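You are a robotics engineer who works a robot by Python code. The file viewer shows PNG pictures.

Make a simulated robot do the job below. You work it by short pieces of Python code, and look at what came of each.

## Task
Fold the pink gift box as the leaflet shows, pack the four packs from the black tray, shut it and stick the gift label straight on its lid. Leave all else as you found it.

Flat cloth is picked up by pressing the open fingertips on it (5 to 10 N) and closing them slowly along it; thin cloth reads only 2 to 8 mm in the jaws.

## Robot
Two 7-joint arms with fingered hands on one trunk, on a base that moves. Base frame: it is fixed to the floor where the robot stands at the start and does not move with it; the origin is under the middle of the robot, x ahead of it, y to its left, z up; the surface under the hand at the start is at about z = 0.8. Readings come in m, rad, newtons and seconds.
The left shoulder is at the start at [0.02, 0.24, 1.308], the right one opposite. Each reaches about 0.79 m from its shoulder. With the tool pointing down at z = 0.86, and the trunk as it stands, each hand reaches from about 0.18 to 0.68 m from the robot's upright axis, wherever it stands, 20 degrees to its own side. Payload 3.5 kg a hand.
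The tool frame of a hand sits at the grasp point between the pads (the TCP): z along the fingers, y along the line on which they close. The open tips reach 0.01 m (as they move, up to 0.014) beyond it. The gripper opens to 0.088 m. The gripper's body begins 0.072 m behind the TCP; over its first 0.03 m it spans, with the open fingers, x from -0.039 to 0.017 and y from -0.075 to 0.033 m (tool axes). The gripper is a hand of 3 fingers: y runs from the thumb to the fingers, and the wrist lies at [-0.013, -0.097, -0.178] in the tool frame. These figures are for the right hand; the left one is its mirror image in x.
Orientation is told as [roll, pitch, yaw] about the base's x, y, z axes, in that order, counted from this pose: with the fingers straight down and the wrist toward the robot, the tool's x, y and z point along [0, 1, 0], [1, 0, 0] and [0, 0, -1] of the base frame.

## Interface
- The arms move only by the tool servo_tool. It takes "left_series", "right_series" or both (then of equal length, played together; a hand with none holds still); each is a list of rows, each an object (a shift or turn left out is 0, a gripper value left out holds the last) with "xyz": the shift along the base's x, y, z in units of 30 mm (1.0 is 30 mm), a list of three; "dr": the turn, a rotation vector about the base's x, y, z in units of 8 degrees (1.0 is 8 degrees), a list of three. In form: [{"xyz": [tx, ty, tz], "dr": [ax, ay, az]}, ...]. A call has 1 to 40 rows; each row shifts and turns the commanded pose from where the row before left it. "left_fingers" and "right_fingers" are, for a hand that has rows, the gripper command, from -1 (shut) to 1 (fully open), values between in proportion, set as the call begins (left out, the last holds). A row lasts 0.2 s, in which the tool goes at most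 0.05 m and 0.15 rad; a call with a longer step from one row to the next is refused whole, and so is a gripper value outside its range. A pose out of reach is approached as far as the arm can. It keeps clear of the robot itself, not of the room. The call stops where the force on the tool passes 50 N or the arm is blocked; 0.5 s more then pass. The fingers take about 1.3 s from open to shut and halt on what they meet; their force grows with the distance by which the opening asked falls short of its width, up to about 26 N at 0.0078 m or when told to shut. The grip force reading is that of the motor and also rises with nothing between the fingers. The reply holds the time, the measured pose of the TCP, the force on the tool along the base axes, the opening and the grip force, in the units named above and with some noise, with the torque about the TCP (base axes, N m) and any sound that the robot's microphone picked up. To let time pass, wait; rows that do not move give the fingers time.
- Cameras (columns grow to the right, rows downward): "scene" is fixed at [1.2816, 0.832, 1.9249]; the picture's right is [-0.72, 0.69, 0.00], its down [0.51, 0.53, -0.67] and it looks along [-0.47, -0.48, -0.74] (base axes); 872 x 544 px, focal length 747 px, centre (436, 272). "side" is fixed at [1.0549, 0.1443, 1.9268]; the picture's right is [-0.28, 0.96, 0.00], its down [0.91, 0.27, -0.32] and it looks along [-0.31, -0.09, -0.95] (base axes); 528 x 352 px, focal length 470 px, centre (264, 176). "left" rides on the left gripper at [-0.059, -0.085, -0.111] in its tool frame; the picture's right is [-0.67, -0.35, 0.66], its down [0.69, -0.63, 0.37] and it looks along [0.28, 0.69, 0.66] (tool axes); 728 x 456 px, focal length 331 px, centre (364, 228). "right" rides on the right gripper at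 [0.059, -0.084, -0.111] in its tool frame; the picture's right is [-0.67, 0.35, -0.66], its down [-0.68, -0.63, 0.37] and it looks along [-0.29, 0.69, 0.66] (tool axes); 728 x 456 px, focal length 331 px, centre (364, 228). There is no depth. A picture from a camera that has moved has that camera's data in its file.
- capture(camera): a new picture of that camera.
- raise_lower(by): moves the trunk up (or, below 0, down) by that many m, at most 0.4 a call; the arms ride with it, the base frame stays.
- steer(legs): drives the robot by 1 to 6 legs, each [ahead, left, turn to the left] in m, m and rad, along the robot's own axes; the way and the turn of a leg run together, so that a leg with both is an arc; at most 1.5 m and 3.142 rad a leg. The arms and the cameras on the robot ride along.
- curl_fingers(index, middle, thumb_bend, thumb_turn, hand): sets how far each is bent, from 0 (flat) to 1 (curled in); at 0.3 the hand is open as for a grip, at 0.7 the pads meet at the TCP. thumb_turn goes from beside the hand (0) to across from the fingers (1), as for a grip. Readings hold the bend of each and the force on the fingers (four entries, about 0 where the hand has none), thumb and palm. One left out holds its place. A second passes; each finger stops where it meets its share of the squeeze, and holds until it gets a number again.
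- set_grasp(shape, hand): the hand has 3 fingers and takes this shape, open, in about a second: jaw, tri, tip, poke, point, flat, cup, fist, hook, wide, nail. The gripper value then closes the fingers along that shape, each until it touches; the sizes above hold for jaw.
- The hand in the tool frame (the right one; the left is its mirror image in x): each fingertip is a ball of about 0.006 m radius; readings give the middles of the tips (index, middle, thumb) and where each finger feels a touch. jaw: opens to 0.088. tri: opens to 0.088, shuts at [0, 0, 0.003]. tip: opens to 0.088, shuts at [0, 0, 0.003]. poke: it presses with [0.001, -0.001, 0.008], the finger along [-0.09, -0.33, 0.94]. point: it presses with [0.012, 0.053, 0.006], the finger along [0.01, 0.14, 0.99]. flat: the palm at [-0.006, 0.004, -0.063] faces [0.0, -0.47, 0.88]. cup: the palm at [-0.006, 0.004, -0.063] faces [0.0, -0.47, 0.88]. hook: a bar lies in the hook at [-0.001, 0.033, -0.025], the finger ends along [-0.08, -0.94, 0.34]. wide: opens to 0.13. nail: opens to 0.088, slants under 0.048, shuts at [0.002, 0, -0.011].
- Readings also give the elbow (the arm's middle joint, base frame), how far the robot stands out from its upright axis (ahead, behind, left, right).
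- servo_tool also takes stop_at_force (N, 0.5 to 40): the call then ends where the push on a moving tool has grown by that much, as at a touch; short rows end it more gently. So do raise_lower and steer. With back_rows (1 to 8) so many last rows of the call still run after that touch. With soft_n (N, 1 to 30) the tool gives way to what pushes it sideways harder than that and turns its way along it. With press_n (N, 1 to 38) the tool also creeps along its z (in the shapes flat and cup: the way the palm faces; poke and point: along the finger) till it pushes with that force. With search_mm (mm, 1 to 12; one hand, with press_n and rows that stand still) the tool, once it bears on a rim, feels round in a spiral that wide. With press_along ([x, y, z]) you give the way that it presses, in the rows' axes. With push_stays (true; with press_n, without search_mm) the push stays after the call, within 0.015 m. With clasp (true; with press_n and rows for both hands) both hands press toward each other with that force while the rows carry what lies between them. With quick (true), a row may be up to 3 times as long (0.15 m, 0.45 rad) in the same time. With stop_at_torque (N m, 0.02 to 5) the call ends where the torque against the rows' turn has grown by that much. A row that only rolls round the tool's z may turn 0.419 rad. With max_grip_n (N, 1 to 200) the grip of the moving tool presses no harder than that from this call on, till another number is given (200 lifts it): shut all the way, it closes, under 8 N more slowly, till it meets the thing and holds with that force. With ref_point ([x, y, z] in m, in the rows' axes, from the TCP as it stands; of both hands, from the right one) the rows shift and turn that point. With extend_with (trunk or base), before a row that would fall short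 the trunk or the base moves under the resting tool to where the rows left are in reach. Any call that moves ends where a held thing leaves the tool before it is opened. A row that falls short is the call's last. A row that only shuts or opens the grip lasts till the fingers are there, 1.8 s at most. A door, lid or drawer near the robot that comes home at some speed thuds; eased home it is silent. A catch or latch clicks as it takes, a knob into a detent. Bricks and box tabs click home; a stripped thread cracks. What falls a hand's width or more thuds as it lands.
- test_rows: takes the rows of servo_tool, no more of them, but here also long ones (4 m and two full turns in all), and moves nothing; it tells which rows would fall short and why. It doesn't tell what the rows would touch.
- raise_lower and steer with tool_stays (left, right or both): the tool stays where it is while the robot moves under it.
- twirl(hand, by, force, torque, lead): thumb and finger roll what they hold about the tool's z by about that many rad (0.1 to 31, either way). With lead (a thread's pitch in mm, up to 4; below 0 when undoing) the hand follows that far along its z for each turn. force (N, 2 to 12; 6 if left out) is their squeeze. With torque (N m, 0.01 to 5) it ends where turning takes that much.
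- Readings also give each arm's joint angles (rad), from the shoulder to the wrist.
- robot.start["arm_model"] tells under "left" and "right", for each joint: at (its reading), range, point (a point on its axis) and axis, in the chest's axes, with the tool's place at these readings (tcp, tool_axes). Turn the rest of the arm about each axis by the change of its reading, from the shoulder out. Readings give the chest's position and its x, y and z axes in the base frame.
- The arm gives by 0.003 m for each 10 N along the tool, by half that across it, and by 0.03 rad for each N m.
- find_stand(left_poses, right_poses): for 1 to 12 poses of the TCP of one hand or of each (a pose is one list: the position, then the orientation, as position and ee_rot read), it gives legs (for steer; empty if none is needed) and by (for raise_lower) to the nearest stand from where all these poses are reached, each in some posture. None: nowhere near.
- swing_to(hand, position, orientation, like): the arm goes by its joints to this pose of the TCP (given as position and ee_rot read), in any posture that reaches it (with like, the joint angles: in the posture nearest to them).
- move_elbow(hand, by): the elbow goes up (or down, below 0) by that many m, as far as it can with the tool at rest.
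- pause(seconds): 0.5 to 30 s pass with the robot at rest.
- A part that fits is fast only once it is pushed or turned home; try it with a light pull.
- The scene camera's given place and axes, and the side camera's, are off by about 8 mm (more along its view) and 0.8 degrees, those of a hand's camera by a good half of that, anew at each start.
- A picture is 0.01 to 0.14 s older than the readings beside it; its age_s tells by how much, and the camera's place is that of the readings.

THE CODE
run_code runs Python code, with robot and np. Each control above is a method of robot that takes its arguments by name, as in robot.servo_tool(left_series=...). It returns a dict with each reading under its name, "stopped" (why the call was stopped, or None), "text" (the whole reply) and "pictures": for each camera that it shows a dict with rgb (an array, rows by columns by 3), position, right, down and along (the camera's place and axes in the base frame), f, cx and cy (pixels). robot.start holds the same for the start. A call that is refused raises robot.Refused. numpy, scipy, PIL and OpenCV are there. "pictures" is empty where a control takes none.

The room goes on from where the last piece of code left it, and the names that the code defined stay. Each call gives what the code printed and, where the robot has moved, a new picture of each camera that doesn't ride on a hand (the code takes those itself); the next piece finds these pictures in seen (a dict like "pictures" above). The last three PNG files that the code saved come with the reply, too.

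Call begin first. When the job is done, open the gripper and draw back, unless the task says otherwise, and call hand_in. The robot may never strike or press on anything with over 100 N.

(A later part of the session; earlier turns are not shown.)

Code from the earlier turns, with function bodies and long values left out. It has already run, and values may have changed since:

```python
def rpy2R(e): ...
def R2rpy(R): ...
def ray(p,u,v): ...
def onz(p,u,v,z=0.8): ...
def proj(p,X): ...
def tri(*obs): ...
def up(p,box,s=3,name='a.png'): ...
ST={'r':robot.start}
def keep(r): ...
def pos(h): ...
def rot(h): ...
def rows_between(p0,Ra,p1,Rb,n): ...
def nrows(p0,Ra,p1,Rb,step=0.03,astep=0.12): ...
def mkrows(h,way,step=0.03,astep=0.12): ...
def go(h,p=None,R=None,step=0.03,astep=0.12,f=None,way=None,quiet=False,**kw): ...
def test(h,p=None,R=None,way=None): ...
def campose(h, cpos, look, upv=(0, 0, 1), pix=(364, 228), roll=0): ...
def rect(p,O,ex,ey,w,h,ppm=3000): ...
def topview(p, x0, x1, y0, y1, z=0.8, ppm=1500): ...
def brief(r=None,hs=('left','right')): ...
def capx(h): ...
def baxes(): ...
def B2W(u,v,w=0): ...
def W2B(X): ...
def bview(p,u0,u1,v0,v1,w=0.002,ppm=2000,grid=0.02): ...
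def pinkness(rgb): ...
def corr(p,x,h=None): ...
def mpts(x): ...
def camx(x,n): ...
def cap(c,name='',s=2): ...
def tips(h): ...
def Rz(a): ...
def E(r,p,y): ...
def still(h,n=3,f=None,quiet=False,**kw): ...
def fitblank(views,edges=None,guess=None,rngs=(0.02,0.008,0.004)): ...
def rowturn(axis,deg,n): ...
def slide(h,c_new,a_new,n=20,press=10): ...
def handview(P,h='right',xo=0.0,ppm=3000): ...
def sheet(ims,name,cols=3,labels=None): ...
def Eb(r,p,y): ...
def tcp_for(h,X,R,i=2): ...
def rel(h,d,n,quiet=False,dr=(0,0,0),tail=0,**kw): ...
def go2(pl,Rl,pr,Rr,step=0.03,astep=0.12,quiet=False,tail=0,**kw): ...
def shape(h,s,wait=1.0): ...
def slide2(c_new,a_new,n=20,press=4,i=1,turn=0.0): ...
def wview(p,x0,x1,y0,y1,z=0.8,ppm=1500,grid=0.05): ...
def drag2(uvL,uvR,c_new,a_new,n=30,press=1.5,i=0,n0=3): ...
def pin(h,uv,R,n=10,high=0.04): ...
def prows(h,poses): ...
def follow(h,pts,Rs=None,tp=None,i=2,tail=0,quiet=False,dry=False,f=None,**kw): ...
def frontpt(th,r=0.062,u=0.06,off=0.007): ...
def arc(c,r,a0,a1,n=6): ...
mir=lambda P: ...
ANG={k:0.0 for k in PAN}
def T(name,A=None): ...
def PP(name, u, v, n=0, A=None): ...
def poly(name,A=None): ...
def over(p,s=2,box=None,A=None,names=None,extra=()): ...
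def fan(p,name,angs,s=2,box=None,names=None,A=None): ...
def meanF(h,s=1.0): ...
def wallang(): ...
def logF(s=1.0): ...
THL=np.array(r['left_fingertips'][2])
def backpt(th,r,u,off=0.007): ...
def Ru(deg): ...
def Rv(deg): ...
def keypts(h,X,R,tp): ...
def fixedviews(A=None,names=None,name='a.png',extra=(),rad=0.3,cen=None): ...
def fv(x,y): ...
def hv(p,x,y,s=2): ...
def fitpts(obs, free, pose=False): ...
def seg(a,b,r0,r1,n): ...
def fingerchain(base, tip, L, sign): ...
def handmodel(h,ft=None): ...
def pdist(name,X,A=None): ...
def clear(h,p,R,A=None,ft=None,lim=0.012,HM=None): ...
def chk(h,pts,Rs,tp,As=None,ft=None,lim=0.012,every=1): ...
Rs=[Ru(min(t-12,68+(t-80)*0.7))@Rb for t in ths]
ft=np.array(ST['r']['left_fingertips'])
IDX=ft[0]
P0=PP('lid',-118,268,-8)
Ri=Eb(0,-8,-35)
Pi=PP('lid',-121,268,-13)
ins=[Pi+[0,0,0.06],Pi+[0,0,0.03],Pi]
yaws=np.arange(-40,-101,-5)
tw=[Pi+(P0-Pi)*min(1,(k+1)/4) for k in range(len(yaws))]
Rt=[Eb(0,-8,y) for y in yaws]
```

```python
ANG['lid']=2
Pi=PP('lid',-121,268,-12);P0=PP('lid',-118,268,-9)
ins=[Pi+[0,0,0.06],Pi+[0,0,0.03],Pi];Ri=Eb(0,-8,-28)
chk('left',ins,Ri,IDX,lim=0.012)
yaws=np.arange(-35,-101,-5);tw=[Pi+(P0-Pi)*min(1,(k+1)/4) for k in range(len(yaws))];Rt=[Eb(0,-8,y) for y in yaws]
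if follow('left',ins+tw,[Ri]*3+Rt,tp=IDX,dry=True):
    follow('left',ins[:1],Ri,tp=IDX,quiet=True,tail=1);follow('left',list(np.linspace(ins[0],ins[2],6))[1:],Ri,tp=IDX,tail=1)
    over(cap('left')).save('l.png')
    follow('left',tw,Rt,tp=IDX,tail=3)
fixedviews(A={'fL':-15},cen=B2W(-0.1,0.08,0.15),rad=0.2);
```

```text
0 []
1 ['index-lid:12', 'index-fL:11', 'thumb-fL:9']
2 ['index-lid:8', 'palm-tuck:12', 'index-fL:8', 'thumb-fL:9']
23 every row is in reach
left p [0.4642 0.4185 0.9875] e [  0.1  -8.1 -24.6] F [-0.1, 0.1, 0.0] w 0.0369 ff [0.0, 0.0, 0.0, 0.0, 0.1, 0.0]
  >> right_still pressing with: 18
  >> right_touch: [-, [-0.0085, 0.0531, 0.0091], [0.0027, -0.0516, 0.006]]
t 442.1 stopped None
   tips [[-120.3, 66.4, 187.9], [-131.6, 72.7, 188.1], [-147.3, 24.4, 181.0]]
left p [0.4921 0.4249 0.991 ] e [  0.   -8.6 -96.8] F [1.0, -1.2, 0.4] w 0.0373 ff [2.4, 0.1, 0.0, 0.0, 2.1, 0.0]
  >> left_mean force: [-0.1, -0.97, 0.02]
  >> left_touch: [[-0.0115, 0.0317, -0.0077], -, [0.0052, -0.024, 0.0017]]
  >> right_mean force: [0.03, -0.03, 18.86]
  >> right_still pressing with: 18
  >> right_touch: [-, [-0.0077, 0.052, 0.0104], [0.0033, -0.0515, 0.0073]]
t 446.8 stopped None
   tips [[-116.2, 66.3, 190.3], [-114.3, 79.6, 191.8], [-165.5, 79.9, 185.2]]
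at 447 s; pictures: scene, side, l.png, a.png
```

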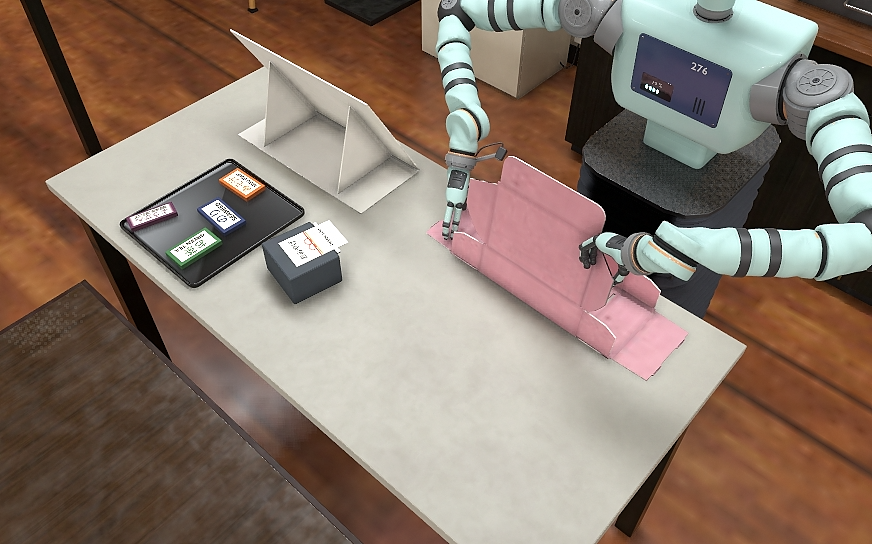

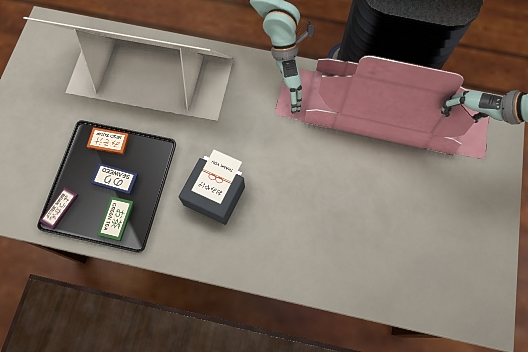

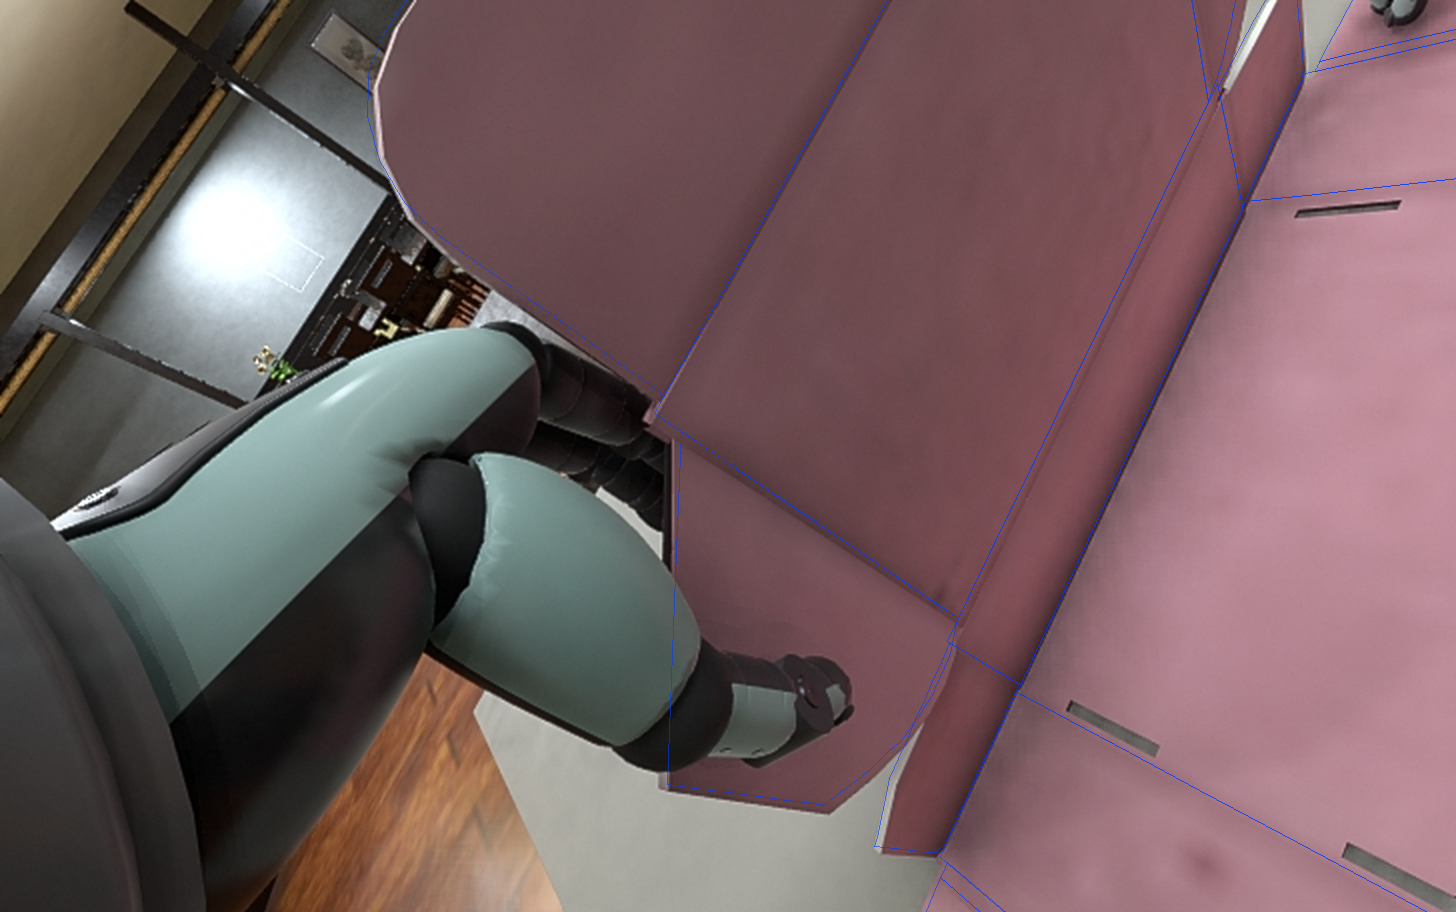

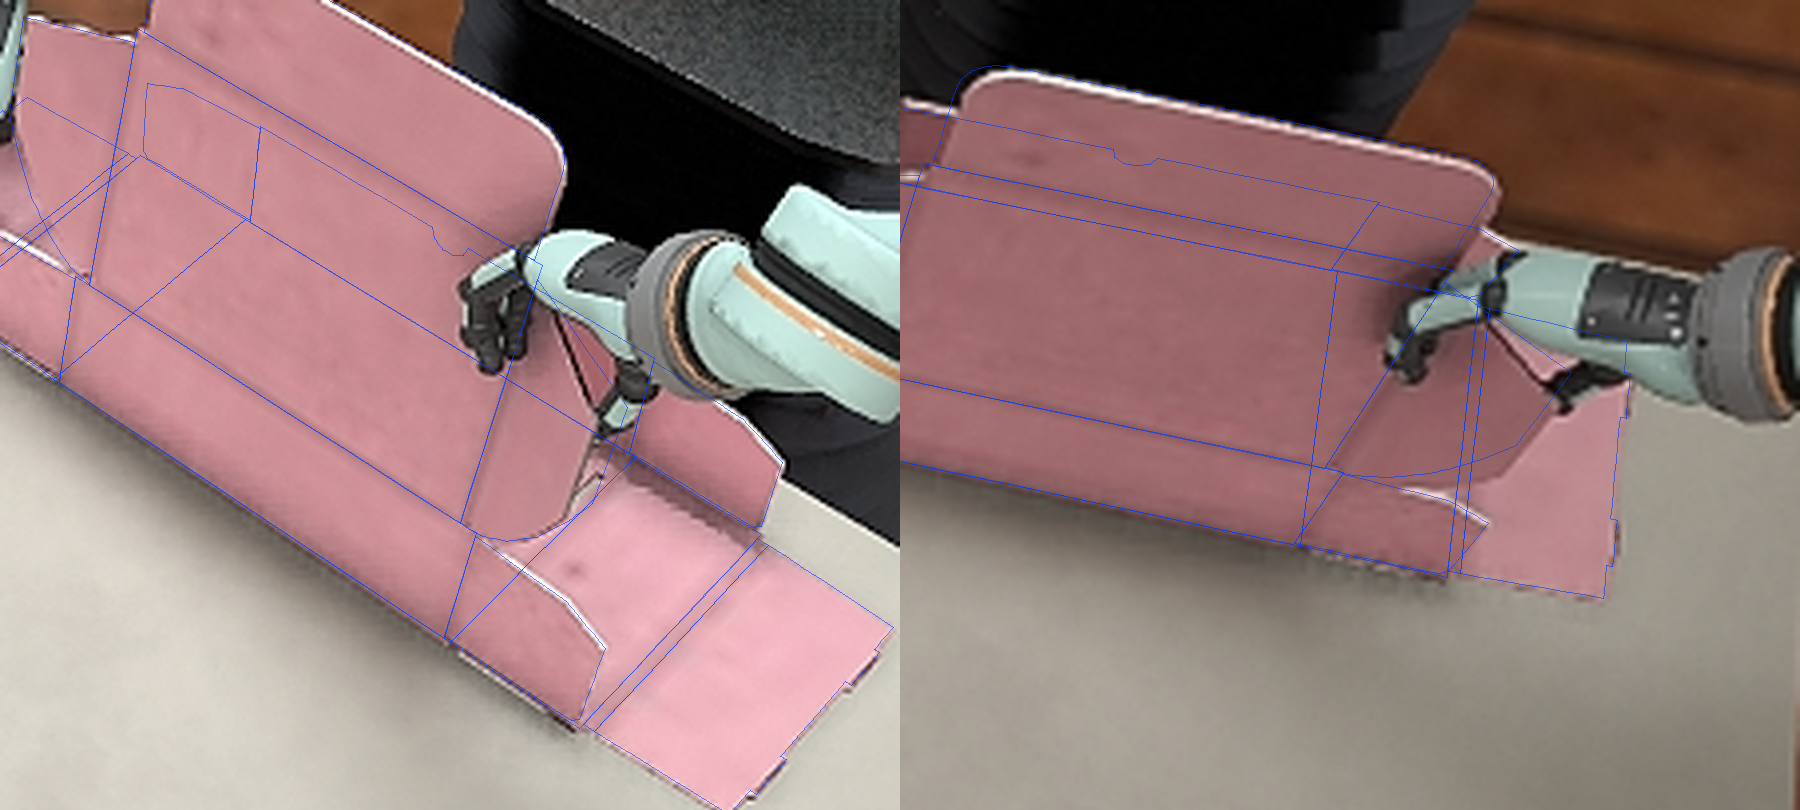

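```python
follow('left',tw[::-1][1:],Rt[::-1][1:],tp=IDX,quiet=True)
follow('left',[Pi+[0,0,0.03],Pi+[0,0.01,0.06]],Eb(0,-8,-35),tp=IDX,tail=2)
ANG['fL']=-5
over(cap('left')).save('l.png');fixedviews(cen=B2W(-0.1,0.08,0.15),rad=0.2);
```

```text
left p [0.4687 0.4286 1.0518] e [  0.2  -8.3 -32.2] F [-0.7, 0.0, 0.3] w 0.0357 ff [0.0, 0.0, 0.0, 0.0, 0.1, 0.0]
  >> left_mean force: [0.08, 0.51, 0.5]
  >> right_mean force: [0.76, -1.41, 17.83]
  >> right_still pressing with: 18
  >> right_touch: [-, [-0.0072, 0.0516, 0.0104], [0.0036, -0.0525, 0.0065]]
t 453.5 stopped None
   tips [[-126.8, 68.2, 251.7], [-138.1, 77.0, 252.5], [-159.1, 31.6, 245.4]]
at 455 s; pictures: scene, side, l.png, a.png
```

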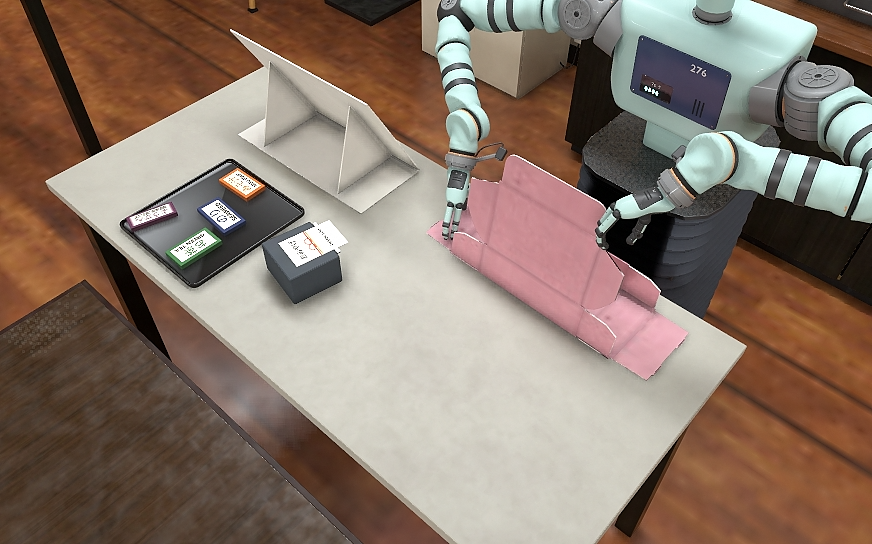

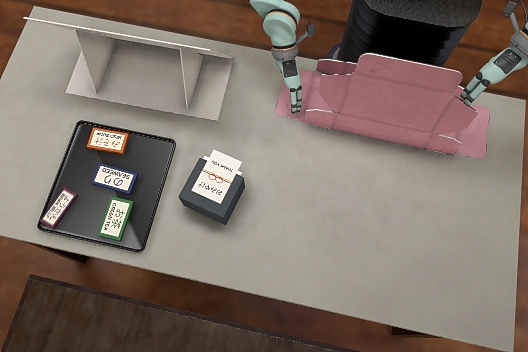

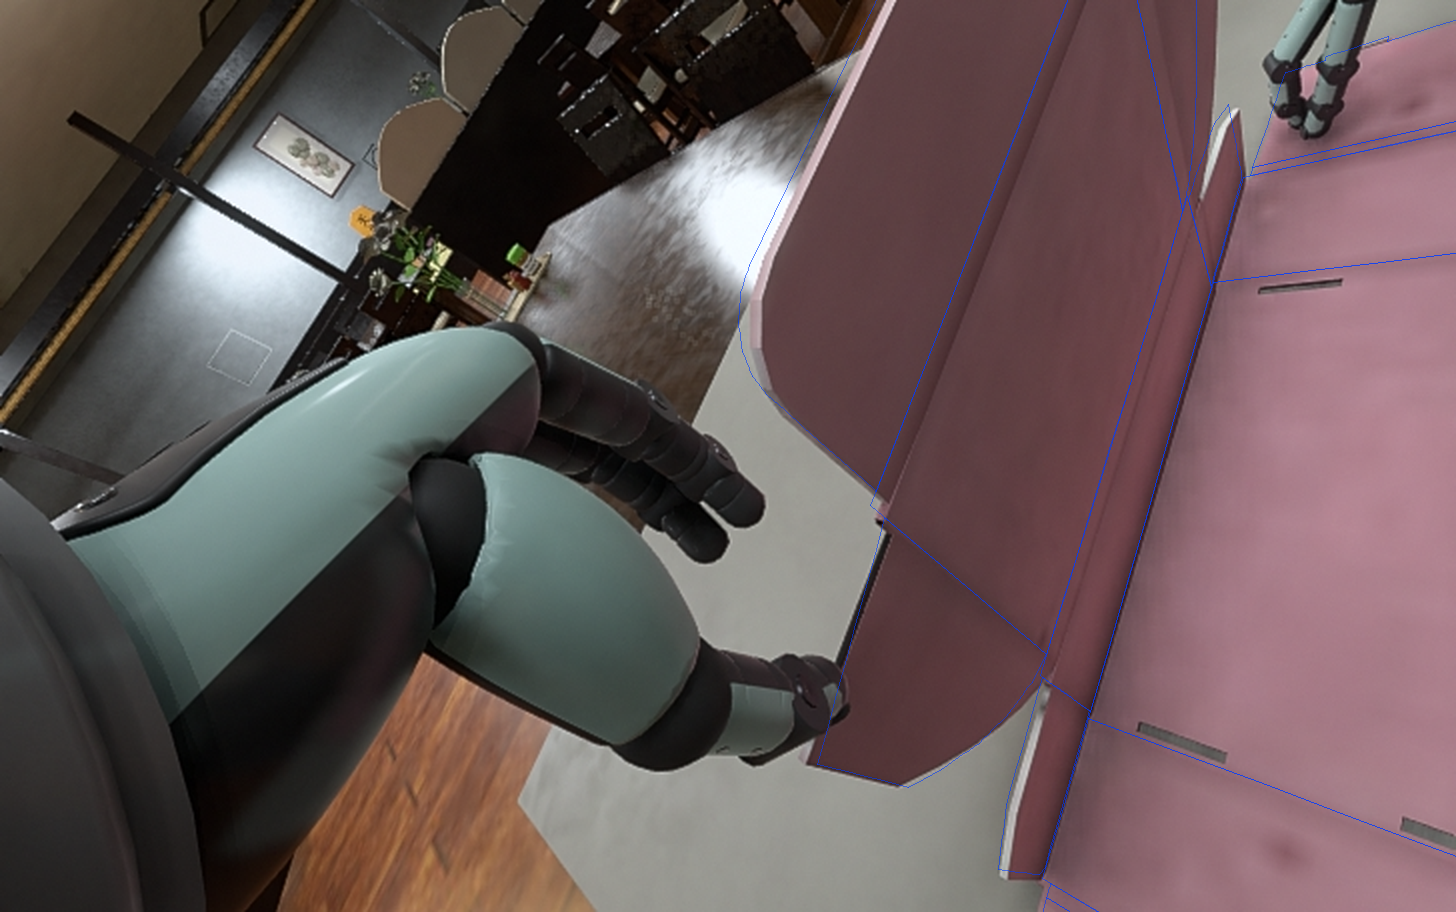

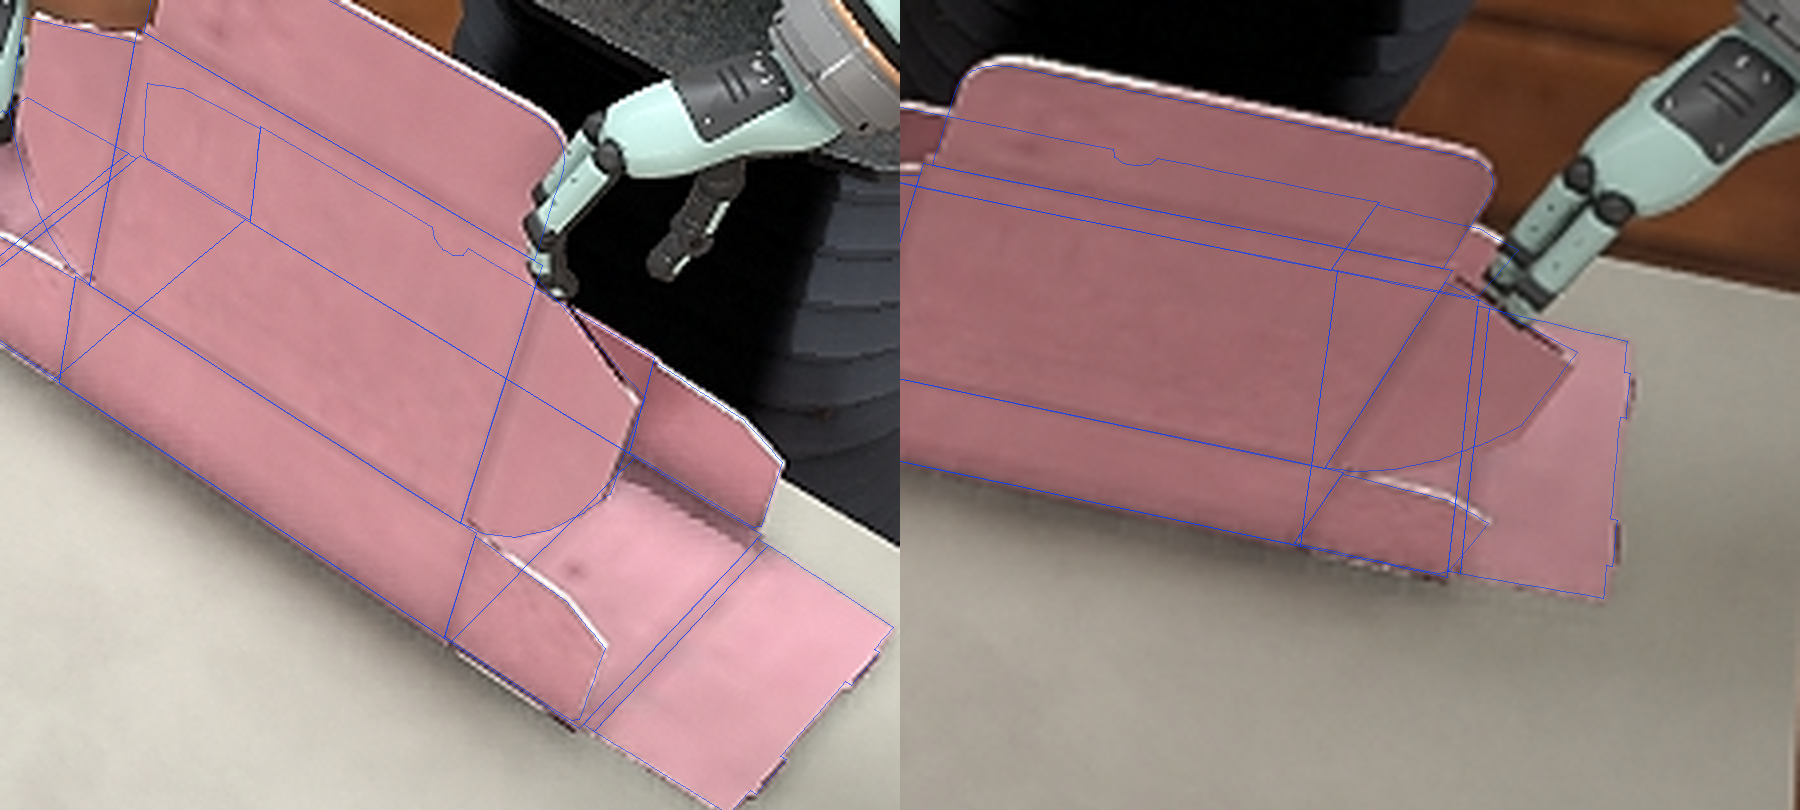

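```python
ANG['fL']=-8;ANG['B']=97;ANG['lid']=1.5
go('left',B2W(-0.17,-0.05,0.22),Eb(0,-15,-30),quiet=True)
keep(robot.curl_fingers(index=0.0,middle=0.0,hand='left'));r=keep(robot.pause(seconds=1.5));ft=np.array(r['left_fingertips']);print(ft)
MID=ft[1];Rp=Eb(0,-15,-25)
ths=np.arange(105,49,-5);pts=[backpt(t,0.19,-0.07,off=-0.007) for t in ths]
chk('left',pts,Rp,MID,[{'B':min(t,97),'lid':0} for t in ths],every=3)
if follow('left',pts,Rp,tp=MID,dry=True):
    follow('left',pts[:1],Rp,tp=MID,quiet=True);follow('left',pts[1:],Rp,tp=MID,tail=3);keep(robot.pause(seconds=3))
    fixedviews(A={'B':52,'lid':-3},cen=B2W(0,0.08,0.12),rad=0.3,name='b.png')
    follow('left',pts[::-1][1:],Rp,tp=MID,tail=3)
ANG['B']=90;fixedviews(cen=B2W(0,0.03,0.12),rad=0.3);
```

```text
[[-0.0092  0.0811 -0.0205]
 [ 0.009   0.0893 -0.016 ]
 [-0.0001 -0.0253  0.0028]]
0 []
3 ['middle-lid:0']
6 ['middle-lid:0']
9 ['middle-lid:0']
11 ['middle-lid:0']
14 left hand would fall short: row 1, 2, 3 (row 1: joint 4 at its end (1 is at the shoulder); short by 0.03 m and 0.035 rad; another posture of the arm reaches the last pose; with extend_with the robot looks for a place from which the rows are in reach)
at 461 s; pictures: scene, side, a.png
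```

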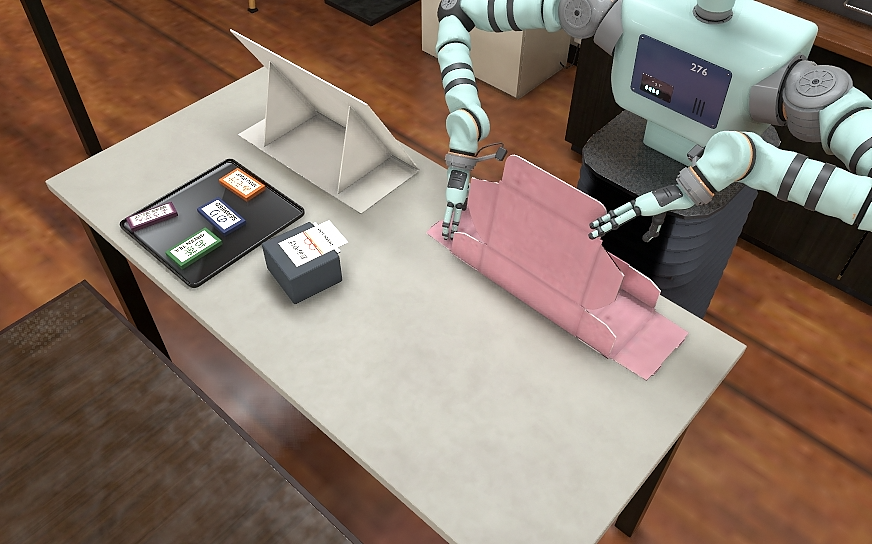

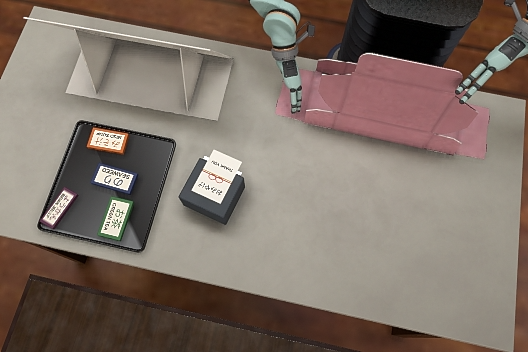

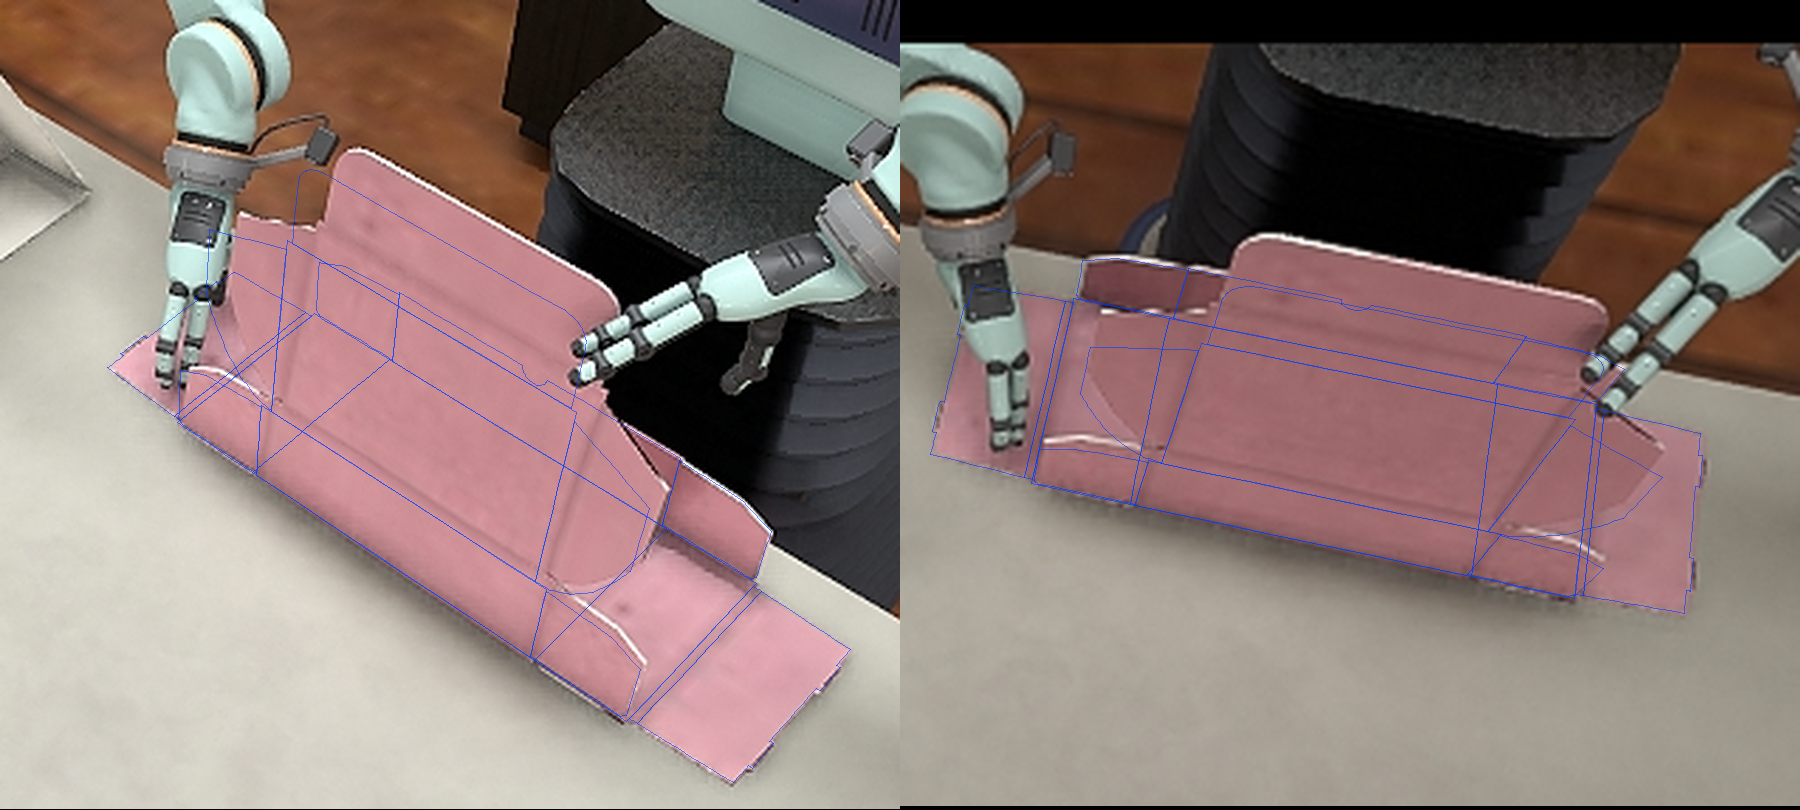

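```python
print(W2B(tips('left')),rot('left'))
Rp=Eb(0,-8,-55)
ths=np.arange(105,49,-5);pts=[backpt(t,0.17,-0.06,off=-0.007) for t in ths]
pre=[B2W(-0.10,0.02,0.22)]
chk('left',pre+pts,Rp,MID,[{'B':97}]+[{'B':min(t,97),'lid':0} for t in ths],every=3)
if follow('left',pre+pts,Rp,tp=MID,dry=True):
    follow('left',pre+pts[:1],Rp,tp=MID,quiet=True);follow('left',pts[1:],Rp,tp=MID,tail=3);keep(robot.pause(seconds=3))
    fixedviews(A={'B':52,'lid':-3},cen=B2W(0,0.08,0.12),rad=0.3,name='b.png')
    follow('left',pts[::-1][1:],Rp,tp=MID,tail=3)
ANG['B']=90;fixedviews(cen=B2W(0,0.03,0.12),rad=0.3);
```

```text
[[-0.108   0.0717  0.2724]
 [-0.1185  0.0891  0.2696]
 [-0.1703 -0.0074  0.2299]] [[ 0.4988  0.8514  0.1622]
 [ 0.8667 -0.4909 -0.0889]
 [ 0.0039  0.1849 -0.9827]]
0 []
3 ['middle-lid:0']
6 ['middle-lid:0']
9 ['middle-lid:0']
12 ['middle-lid:0']
16 every row is in reach
left p [0.534  0.4115 0.945 ] e [ -1.4  -7.  -51.7] F [0.6, 0.6, 11.6] w 0.0966 ff [0.1, 0.1, 0.0, 0.0, 6.8, 12.1]
  >> left_touch: [-, -, [0.0041, -0.009, -0.0419]]
  >> right_touch: [-, [-0.0082, 0.0493, 0.0102], [0.0038, -0.0495, 0.0065]]
  >> stops so far: 1, the hardest at 52 N
  >> stopped in row 11 (left hand): the force on the tool passed its limit at 52 N (the readings are from after the stop); the commanded pose is now the measured one
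t 468.0 stopped stopped in row 11 (left hand): the force on the tool passed its limit at 52 N (the readings are from after the stop); the commanded pose is now the measured one
   tips [[-54.6, 154.6, 175.4], [-59.1, 173.9, 171.6], [-146.1, 99.4, 140.5]]
left p [0.4499 0.4065 0.9388] e [ -0.2  -8.2 -52. ] F [-0.8, -0.2, 0.2] w 0.0943 ff [0.0, 0.1, 0.0, 0.0, 0.0, 0.5]
  >> right_touch: [-, [-0.0088, 0.0522, 0.0102], [0.0005, -0.0469, 0.0084]]
  >> stops so far: 1, the hardest at 52 N
  >> stopped in row 9 (left hand): the held thing left the tool; the commanded pose is now the measured one
t 474.3 stopped stopped in row 9 (left hand): the held thing left the tool; the commanded pose is now the measured one
   tips [[-55.0, 68.5, 171.2], [-58.6, 88.7, 167.3], [-144.7, 18.2, 133.1]]
at 475 s; hardest force stop 52 N; pictures: scene, side, b.png, a.png
```

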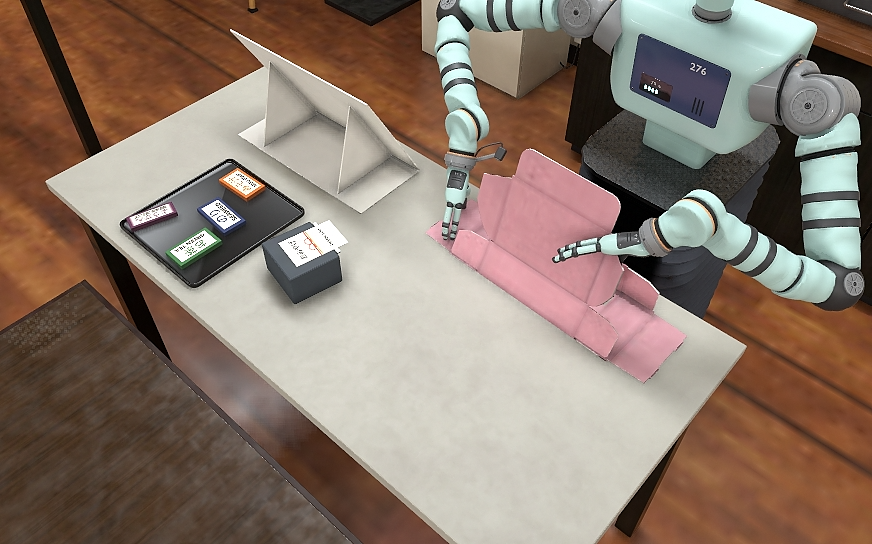

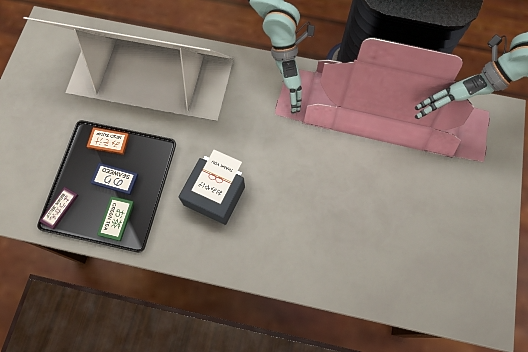

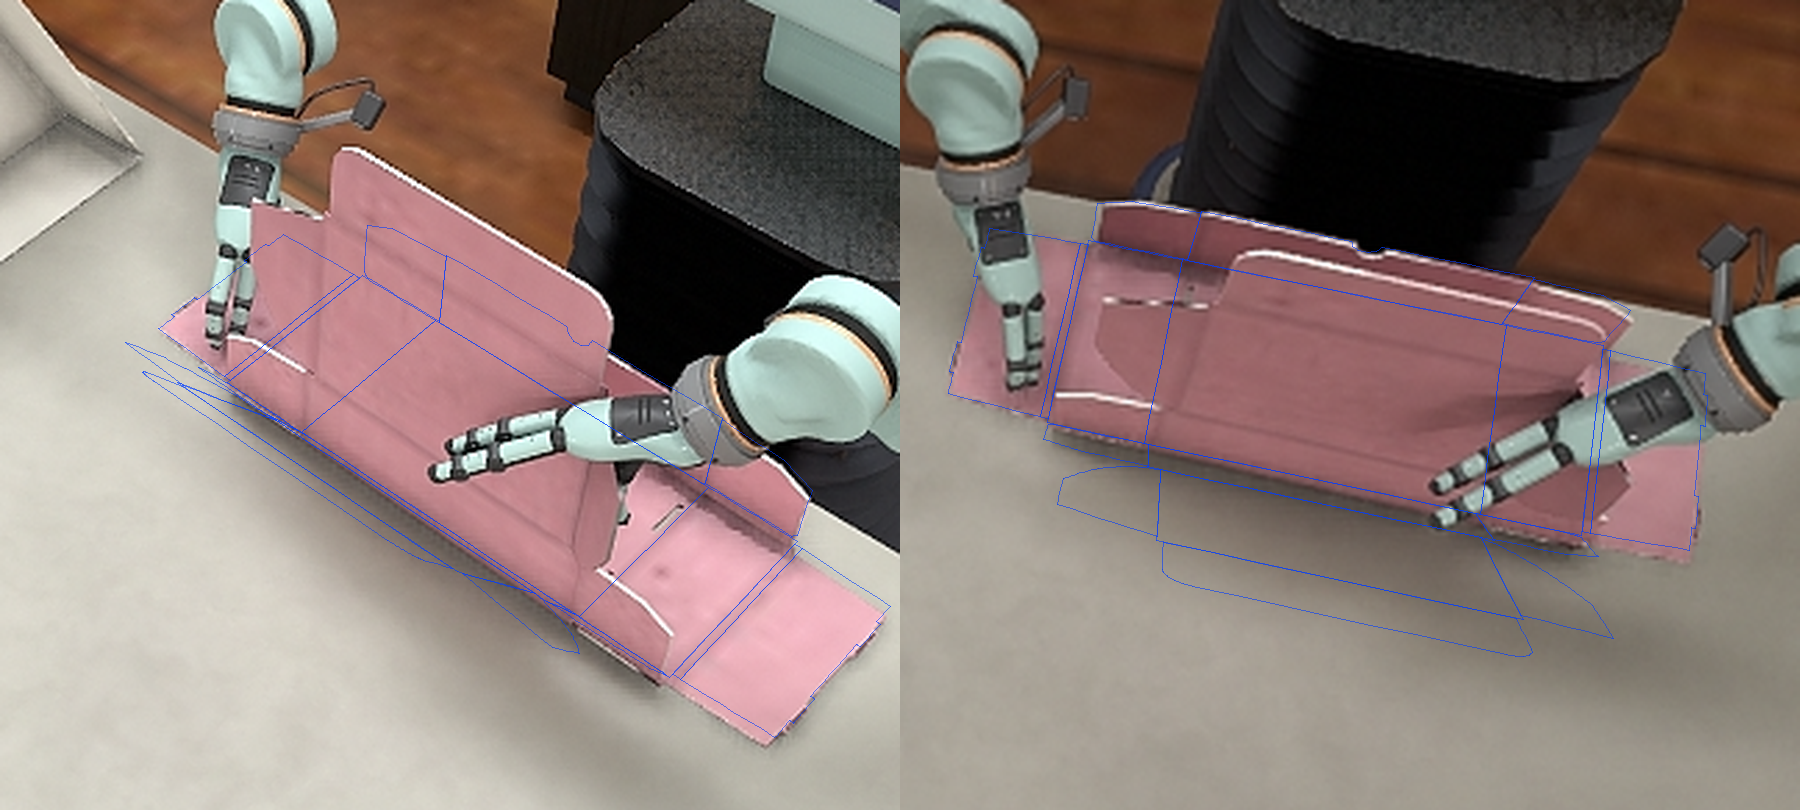

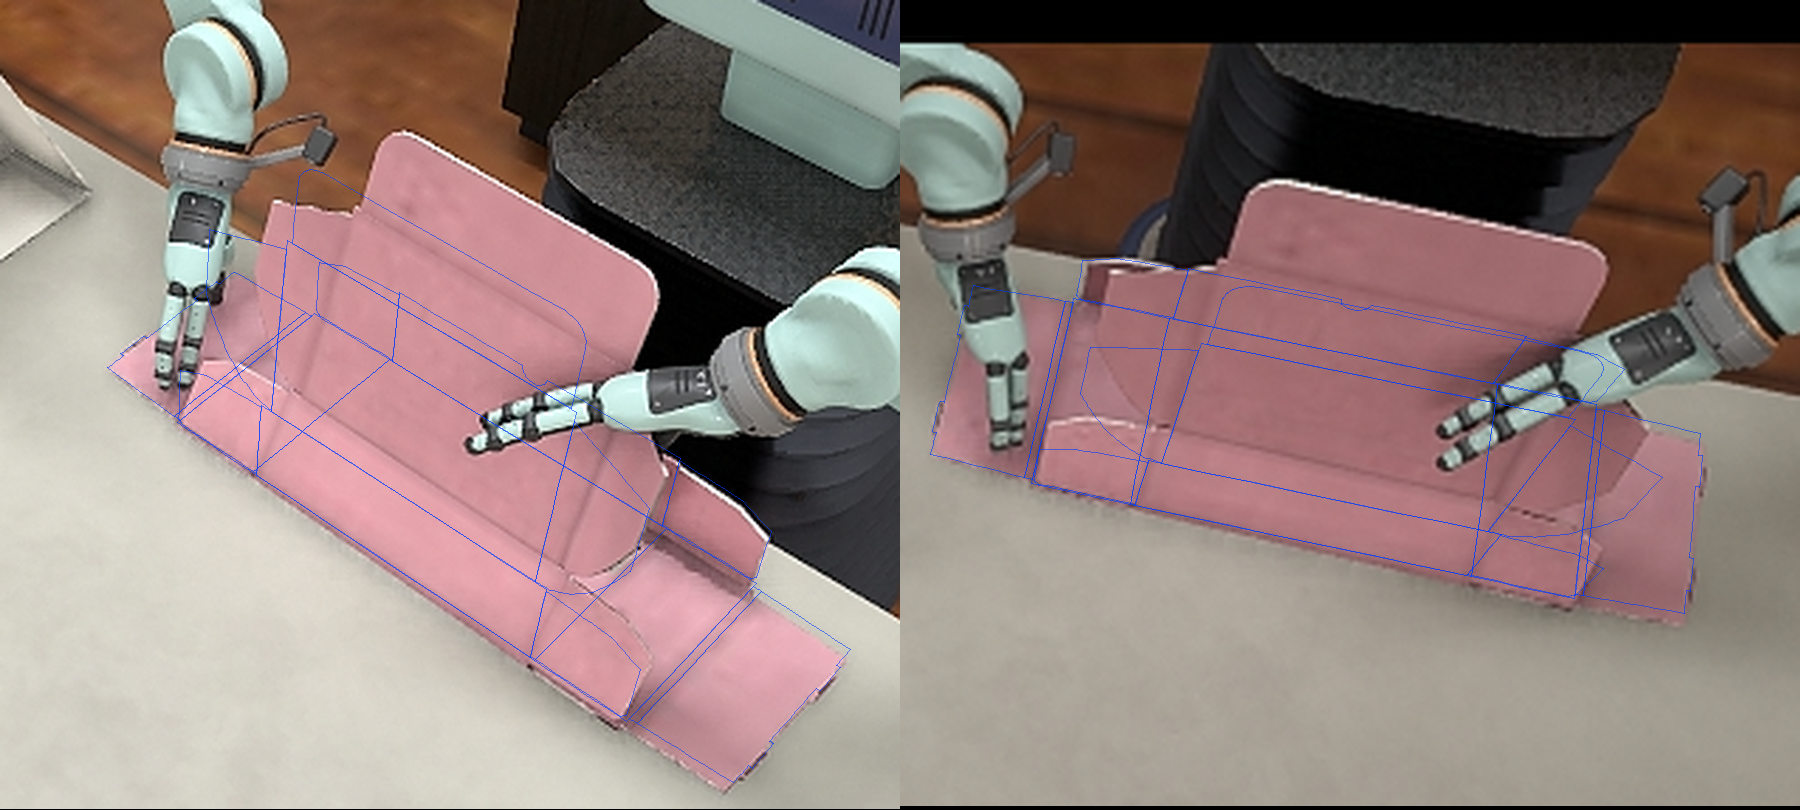

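```python
U,V,W=baxes()
rel('left',W*0.03+V*0.005,6,stop_at_force=6)
rel('left',W*0.05-U*0.13+V*0.01,12,stop_at_force=6)
ANG['B']=108;ANG['lid']=-8
PL=cap('left');over(PL).save('l.png');fixedviews(cen=B2W(0,0.03,0.12),rad=0.3);
```

```text
left p [0.4534 0.4081 0.9696] e [ -0.2  -8.2 -52. ] F [-0.2, -0.3, -0.6] w 0.0943 ff [0.0, 0.1, 0.0, 0.0, 0.0, 0.2]
  >> stops so far: 1, the hardest at 52 N
t 477.3 stopped None
   tips [[-56.4, 72.1, 202.0], [-60.5, 91.1, 199.3], [-146.1, 21.7, 163.9]]
left p [0.4563 0.5386 1.0213] e [ -0.2  -8.2 -52. ] F [-0.5, 0.1, 0.5] w 0.0943 ff [0.0, 0.1, 0.1, 0.0, 0.0, 0.0]
  >> stops so far: 1, the hardest at 52 N
t 483.5 stopped None
   tips [[-186.6, 81.8, 253.7], [-190.6, 100.8, 251.0], [-276.2, 31.5, 215.6]]
at 485 s; pictures: scene, side, l.png, a.png
```

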